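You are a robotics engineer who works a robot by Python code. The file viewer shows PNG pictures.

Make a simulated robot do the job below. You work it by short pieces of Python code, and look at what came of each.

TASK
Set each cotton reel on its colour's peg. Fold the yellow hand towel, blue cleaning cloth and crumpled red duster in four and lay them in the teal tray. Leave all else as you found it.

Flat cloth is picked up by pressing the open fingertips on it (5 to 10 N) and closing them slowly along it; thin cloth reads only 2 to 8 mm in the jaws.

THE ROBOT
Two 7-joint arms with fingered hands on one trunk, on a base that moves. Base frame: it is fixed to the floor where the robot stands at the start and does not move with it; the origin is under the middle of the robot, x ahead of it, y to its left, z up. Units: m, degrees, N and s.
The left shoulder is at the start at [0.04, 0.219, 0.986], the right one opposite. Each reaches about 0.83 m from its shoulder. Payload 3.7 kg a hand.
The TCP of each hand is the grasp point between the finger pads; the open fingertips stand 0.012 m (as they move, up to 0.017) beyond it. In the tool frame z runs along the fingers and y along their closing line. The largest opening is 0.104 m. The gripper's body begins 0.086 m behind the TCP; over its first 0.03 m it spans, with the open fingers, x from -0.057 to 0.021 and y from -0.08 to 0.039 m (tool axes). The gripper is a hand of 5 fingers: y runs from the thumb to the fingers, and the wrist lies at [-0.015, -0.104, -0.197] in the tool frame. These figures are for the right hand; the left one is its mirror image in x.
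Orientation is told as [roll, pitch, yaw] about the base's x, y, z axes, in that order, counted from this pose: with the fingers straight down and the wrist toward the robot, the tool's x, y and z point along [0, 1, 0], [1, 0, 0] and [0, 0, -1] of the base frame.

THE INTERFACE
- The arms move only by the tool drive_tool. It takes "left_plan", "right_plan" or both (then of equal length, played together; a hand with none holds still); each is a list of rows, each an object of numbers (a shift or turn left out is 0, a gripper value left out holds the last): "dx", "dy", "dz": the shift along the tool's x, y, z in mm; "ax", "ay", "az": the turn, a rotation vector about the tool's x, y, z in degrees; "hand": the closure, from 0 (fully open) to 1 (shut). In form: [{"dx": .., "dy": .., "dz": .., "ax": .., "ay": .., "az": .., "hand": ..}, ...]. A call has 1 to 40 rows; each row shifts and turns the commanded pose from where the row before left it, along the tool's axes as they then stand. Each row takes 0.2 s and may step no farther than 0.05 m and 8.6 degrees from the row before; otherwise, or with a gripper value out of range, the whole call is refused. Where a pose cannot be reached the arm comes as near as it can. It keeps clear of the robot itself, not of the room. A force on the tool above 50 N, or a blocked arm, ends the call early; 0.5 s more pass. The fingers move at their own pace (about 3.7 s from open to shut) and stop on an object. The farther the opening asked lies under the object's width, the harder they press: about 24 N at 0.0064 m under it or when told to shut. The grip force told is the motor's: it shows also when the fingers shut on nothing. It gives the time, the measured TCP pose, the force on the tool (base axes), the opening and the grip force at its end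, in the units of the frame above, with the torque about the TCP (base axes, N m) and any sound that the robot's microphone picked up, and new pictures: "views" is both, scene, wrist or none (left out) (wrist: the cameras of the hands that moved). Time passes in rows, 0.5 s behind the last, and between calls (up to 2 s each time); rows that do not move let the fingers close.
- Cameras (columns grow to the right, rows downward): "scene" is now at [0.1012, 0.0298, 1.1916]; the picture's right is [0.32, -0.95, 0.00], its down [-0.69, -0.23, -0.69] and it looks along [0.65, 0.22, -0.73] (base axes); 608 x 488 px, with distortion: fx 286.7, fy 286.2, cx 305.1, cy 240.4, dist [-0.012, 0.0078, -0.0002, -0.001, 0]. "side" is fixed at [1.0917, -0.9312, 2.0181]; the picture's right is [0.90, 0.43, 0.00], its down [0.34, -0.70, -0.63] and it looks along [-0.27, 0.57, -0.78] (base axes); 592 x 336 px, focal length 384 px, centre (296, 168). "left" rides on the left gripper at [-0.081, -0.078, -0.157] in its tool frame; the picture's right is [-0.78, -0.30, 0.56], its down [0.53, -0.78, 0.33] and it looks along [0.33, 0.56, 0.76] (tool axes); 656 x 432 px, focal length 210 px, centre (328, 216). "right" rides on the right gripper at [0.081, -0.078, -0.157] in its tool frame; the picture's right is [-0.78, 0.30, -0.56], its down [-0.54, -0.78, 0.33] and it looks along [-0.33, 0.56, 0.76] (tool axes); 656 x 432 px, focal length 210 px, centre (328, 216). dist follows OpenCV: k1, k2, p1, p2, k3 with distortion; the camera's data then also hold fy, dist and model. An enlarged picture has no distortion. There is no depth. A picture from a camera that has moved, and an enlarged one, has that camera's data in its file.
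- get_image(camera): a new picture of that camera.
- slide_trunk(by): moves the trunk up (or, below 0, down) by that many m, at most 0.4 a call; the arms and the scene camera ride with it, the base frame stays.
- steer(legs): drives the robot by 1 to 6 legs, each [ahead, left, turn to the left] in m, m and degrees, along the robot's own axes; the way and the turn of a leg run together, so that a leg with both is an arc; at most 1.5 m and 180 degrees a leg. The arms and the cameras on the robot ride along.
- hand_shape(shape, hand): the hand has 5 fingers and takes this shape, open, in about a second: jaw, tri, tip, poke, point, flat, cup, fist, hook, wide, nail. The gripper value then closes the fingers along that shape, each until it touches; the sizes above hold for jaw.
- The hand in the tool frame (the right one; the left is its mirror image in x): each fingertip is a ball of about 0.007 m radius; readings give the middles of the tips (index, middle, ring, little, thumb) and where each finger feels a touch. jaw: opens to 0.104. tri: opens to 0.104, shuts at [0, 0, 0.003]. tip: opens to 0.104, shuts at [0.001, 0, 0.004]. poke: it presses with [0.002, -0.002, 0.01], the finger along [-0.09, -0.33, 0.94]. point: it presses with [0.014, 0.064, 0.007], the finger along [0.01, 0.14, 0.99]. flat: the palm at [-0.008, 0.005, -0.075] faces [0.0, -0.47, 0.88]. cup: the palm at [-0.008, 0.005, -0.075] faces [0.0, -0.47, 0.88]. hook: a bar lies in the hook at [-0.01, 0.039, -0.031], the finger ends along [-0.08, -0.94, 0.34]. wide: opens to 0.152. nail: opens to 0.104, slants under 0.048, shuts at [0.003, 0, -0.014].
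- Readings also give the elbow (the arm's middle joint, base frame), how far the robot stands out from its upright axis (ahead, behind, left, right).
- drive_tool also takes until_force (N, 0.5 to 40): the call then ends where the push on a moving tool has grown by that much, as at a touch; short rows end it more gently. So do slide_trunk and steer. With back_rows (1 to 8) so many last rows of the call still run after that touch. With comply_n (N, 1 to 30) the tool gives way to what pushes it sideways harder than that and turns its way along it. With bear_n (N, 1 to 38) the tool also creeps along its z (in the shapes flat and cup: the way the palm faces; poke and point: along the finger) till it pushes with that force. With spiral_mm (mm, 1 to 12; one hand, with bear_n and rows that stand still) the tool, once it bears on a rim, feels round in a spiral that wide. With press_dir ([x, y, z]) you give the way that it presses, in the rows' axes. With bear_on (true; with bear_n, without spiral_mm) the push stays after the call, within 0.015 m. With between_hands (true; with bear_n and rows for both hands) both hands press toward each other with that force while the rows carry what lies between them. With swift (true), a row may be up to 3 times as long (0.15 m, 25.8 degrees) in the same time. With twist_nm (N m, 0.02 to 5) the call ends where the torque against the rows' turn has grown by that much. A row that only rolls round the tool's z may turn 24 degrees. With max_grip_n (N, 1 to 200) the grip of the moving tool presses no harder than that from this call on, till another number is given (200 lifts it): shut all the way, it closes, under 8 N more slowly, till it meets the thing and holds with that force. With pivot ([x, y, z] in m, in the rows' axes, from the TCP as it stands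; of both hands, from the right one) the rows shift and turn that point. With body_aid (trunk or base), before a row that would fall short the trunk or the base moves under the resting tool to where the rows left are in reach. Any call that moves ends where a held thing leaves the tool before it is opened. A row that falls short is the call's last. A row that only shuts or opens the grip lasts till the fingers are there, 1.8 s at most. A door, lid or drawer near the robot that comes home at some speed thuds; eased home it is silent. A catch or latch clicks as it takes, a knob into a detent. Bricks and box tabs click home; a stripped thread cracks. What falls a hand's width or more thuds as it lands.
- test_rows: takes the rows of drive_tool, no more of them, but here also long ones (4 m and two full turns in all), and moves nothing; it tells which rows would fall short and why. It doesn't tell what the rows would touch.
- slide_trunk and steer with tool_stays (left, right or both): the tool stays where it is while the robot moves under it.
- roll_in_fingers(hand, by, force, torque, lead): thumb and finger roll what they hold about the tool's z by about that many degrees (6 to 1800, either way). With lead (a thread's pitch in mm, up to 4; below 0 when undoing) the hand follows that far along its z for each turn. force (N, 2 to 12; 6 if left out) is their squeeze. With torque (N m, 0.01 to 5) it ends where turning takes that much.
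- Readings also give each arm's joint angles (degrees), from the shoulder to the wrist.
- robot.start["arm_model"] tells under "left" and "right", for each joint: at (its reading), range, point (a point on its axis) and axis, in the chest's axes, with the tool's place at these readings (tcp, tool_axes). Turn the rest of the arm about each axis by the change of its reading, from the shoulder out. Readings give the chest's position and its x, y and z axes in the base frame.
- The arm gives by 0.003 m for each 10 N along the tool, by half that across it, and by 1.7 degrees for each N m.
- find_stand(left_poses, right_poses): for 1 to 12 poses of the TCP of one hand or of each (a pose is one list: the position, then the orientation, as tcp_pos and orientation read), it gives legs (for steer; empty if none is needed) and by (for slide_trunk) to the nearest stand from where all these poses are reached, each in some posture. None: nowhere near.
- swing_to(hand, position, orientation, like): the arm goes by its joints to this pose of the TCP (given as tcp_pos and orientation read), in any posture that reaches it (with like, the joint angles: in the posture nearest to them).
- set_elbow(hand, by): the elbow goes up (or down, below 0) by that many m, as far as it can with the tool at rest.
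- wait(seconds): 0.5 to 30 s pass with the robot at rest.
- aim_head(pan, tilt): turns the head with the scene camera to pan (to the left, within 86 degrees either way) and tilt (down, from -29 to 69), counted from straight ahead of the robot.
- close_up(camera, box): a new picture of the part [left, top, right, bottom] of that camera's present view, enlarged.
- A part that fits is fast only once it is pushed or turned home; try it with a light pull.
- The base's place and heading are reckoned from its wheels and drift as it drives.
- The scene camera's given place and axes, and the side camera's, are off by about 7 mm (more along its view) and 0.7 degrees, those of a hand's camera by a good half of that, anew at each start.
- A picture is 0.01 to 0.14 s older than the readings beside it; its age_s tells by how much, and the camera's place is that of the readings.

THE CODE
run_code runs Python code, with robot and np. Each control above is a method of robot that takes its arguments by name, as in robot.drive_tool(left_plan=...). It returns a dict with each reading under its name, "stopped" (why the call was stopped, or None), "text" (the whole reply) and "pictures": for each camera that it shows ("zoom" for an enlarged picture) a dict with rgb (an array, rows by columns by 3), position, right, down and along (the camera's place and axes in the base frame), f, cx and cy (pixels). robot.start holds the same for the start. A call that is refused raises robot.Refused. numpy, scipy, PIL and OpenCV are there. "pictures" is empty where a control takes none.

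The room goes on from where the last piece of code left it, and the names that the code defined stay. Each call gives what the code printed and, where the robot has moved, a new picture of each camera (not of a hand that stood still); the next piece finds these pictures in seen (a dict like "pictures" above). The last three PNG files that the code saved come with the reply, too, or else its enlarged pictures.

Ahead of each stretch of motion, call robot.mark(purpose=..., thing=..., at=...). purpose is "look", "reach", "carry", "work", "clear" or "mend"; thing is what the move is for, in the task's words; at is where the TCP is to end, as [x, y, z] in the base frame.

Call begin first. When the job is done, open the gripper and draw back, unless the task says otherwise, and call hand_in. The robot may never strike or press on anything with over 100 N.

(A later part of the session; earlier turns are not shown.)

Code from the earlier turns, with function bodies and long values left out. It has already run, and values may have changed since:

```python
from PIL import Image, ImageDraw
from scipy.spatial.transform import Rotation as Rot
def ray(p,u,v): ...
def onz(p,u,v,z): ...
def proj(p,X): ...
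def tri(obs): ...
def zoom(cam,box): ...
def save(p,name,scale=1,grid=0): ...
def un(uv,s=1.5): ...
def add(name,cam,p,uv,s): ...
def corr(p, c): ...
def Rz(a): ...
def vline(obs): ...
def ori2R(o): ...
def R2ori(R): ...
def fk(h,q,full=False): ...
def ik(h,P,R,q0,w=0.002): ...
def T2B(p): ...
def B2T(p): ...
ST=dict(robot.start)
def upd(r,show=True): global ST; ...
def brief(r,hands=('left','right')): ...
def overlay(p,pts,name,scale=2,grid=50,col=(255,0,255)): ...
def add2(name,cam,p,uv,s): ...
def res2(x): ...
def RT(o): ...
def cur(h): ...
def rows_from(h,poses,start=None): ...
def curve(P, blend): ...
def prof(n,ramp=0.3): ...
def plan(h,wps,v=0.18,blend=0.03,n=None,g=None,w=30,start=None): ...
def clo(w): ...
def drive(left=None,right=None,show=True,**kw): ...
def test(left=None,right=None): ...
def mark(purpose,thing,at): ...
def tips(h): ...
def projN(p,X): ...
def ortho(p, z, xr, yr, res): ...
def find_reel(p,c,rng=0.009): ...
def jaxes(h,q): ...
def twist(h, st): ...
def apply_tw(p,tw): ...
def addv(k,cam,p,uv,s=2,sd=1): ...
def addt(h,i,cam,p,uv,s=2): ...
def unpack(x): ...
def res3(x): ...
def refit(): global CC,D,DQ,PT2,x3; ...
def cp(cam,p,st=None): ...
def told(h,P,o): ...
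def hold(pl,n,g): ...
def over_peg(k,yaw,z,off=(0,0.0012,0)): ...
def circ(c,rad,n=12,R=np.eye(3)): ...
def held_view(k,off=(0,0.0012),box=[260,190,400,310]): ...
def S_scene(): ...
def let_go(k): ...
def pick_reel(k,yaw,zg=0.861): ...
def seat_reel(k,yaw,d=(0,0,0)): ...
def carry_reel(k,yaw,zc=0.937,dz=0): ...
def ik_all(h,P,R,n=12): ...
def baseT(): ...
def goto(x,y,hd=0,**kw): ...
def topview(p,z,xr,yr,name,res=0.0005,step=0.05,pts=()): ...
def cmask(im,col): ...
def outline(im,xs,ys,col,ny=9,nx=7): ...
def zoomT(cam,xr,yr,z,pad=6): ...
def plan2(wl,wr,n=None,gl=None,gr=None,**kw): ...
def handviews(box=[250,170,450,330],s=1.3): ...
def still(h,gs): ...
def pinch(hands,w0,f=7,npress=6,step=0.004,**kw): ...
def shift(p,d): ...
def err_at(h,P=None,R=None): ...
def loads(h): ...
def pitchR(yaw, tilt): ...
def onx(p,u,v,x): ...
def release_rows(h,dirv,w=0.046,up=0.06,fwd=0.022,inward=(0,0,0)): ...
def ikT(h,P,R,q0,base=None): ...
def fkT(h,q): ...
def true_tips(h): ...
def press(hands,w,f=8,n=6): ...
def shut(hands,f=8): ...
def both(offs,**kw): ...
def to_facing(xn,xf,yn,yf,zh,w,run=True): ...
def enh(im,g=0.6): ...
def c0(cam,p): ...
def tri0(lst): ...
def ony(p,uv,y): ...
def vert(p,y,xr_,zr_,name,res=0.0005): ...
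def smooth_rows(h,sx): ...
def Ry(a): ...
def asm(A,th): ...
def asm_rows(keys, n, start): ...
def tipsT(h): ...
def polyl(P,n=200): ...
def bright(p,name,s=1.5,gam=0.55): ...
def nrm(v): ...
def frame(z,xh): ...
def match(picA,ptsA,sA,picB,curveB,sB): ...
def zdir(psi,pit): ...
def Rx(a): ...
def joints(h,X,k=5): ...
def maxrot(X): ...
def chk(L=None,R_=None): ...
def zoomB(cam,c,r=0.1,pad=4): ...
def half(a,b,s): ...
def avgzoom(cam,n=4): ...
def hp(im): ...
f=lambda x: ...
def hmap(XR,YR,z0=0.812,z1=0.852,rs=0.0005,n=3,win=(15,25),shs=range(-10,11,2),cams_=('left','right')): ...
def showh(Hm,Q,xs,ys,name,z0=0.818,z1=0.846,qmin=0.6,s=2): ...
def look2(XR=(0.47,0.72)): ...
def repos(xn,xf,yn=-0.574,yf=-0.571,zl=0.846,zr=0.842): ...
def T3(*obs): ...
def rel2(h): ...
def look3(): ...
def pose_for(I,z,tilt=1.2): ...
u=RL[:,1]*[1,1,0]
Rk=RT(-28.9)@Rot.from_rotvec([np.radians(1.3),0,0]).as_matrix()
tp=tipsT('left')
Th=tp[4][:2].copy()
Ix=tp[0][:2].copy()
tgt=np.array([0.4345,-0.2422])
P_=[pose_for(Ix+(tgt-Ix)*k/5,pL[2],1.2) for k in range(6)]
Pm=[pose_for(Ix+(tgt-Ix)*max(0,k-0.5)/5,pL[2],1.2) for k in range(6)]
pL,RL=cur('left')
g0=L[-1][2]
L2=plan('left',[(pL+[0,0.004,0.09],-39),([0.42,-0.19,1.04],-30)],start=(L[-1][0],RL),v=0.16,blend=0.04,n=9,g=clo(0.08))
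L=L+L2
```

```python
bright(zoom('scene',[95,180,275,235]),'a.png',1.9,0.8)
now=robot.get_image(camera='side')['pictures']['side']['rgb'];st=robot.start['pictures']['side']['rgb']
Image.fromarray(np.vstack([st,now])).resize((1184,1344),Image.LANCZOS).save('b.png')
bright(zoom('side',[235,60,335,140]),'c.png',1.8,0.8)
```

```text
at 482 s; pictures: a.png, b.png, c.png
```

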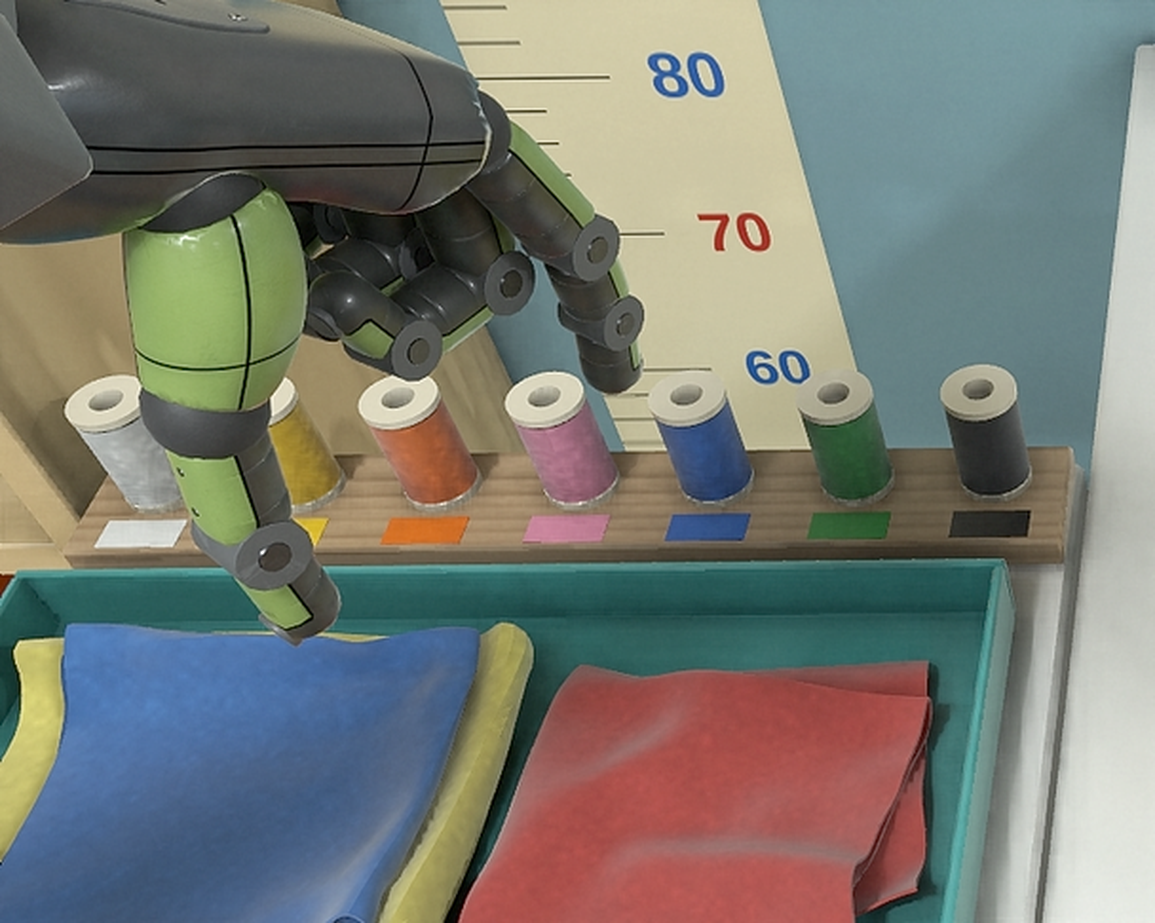

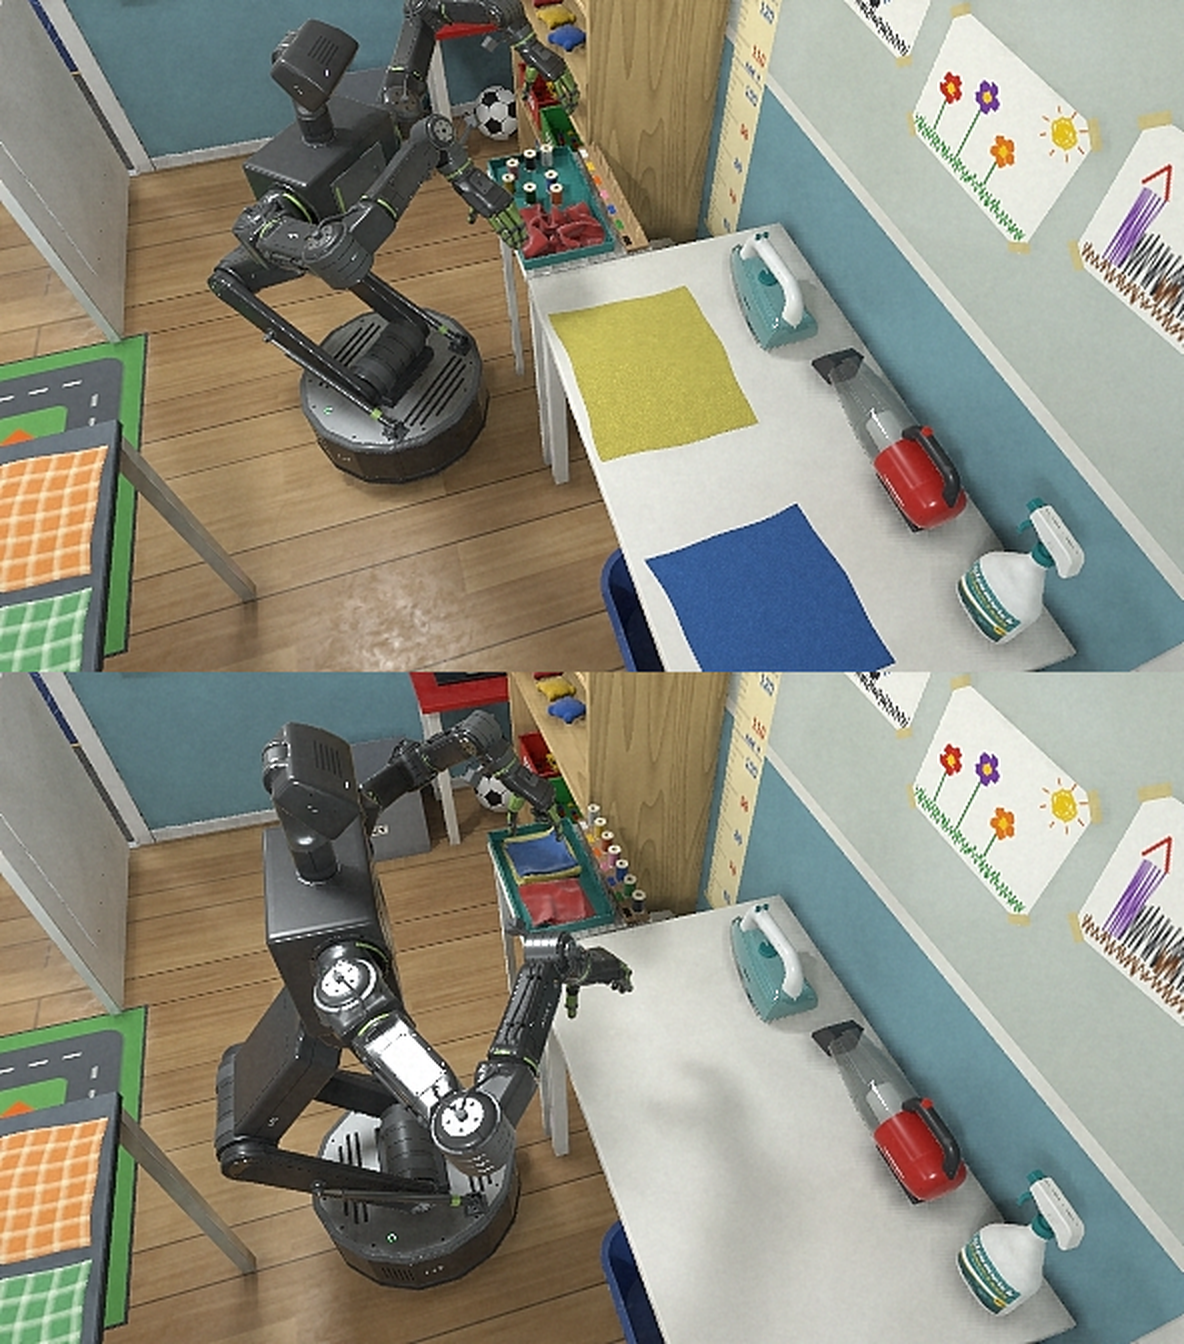

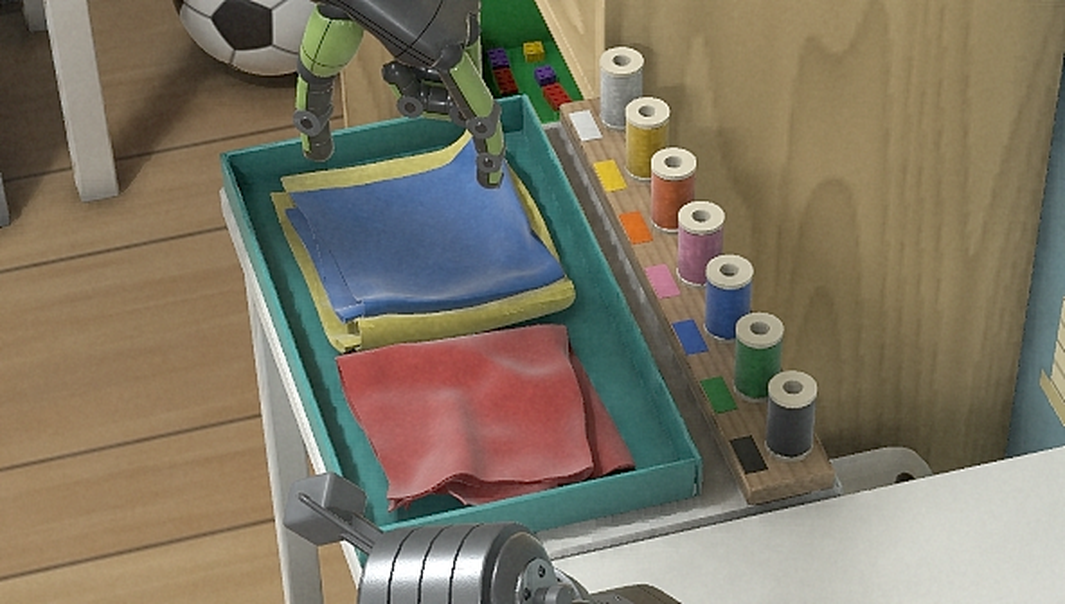

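Request:
hand_in()

```text
Handed in.
```

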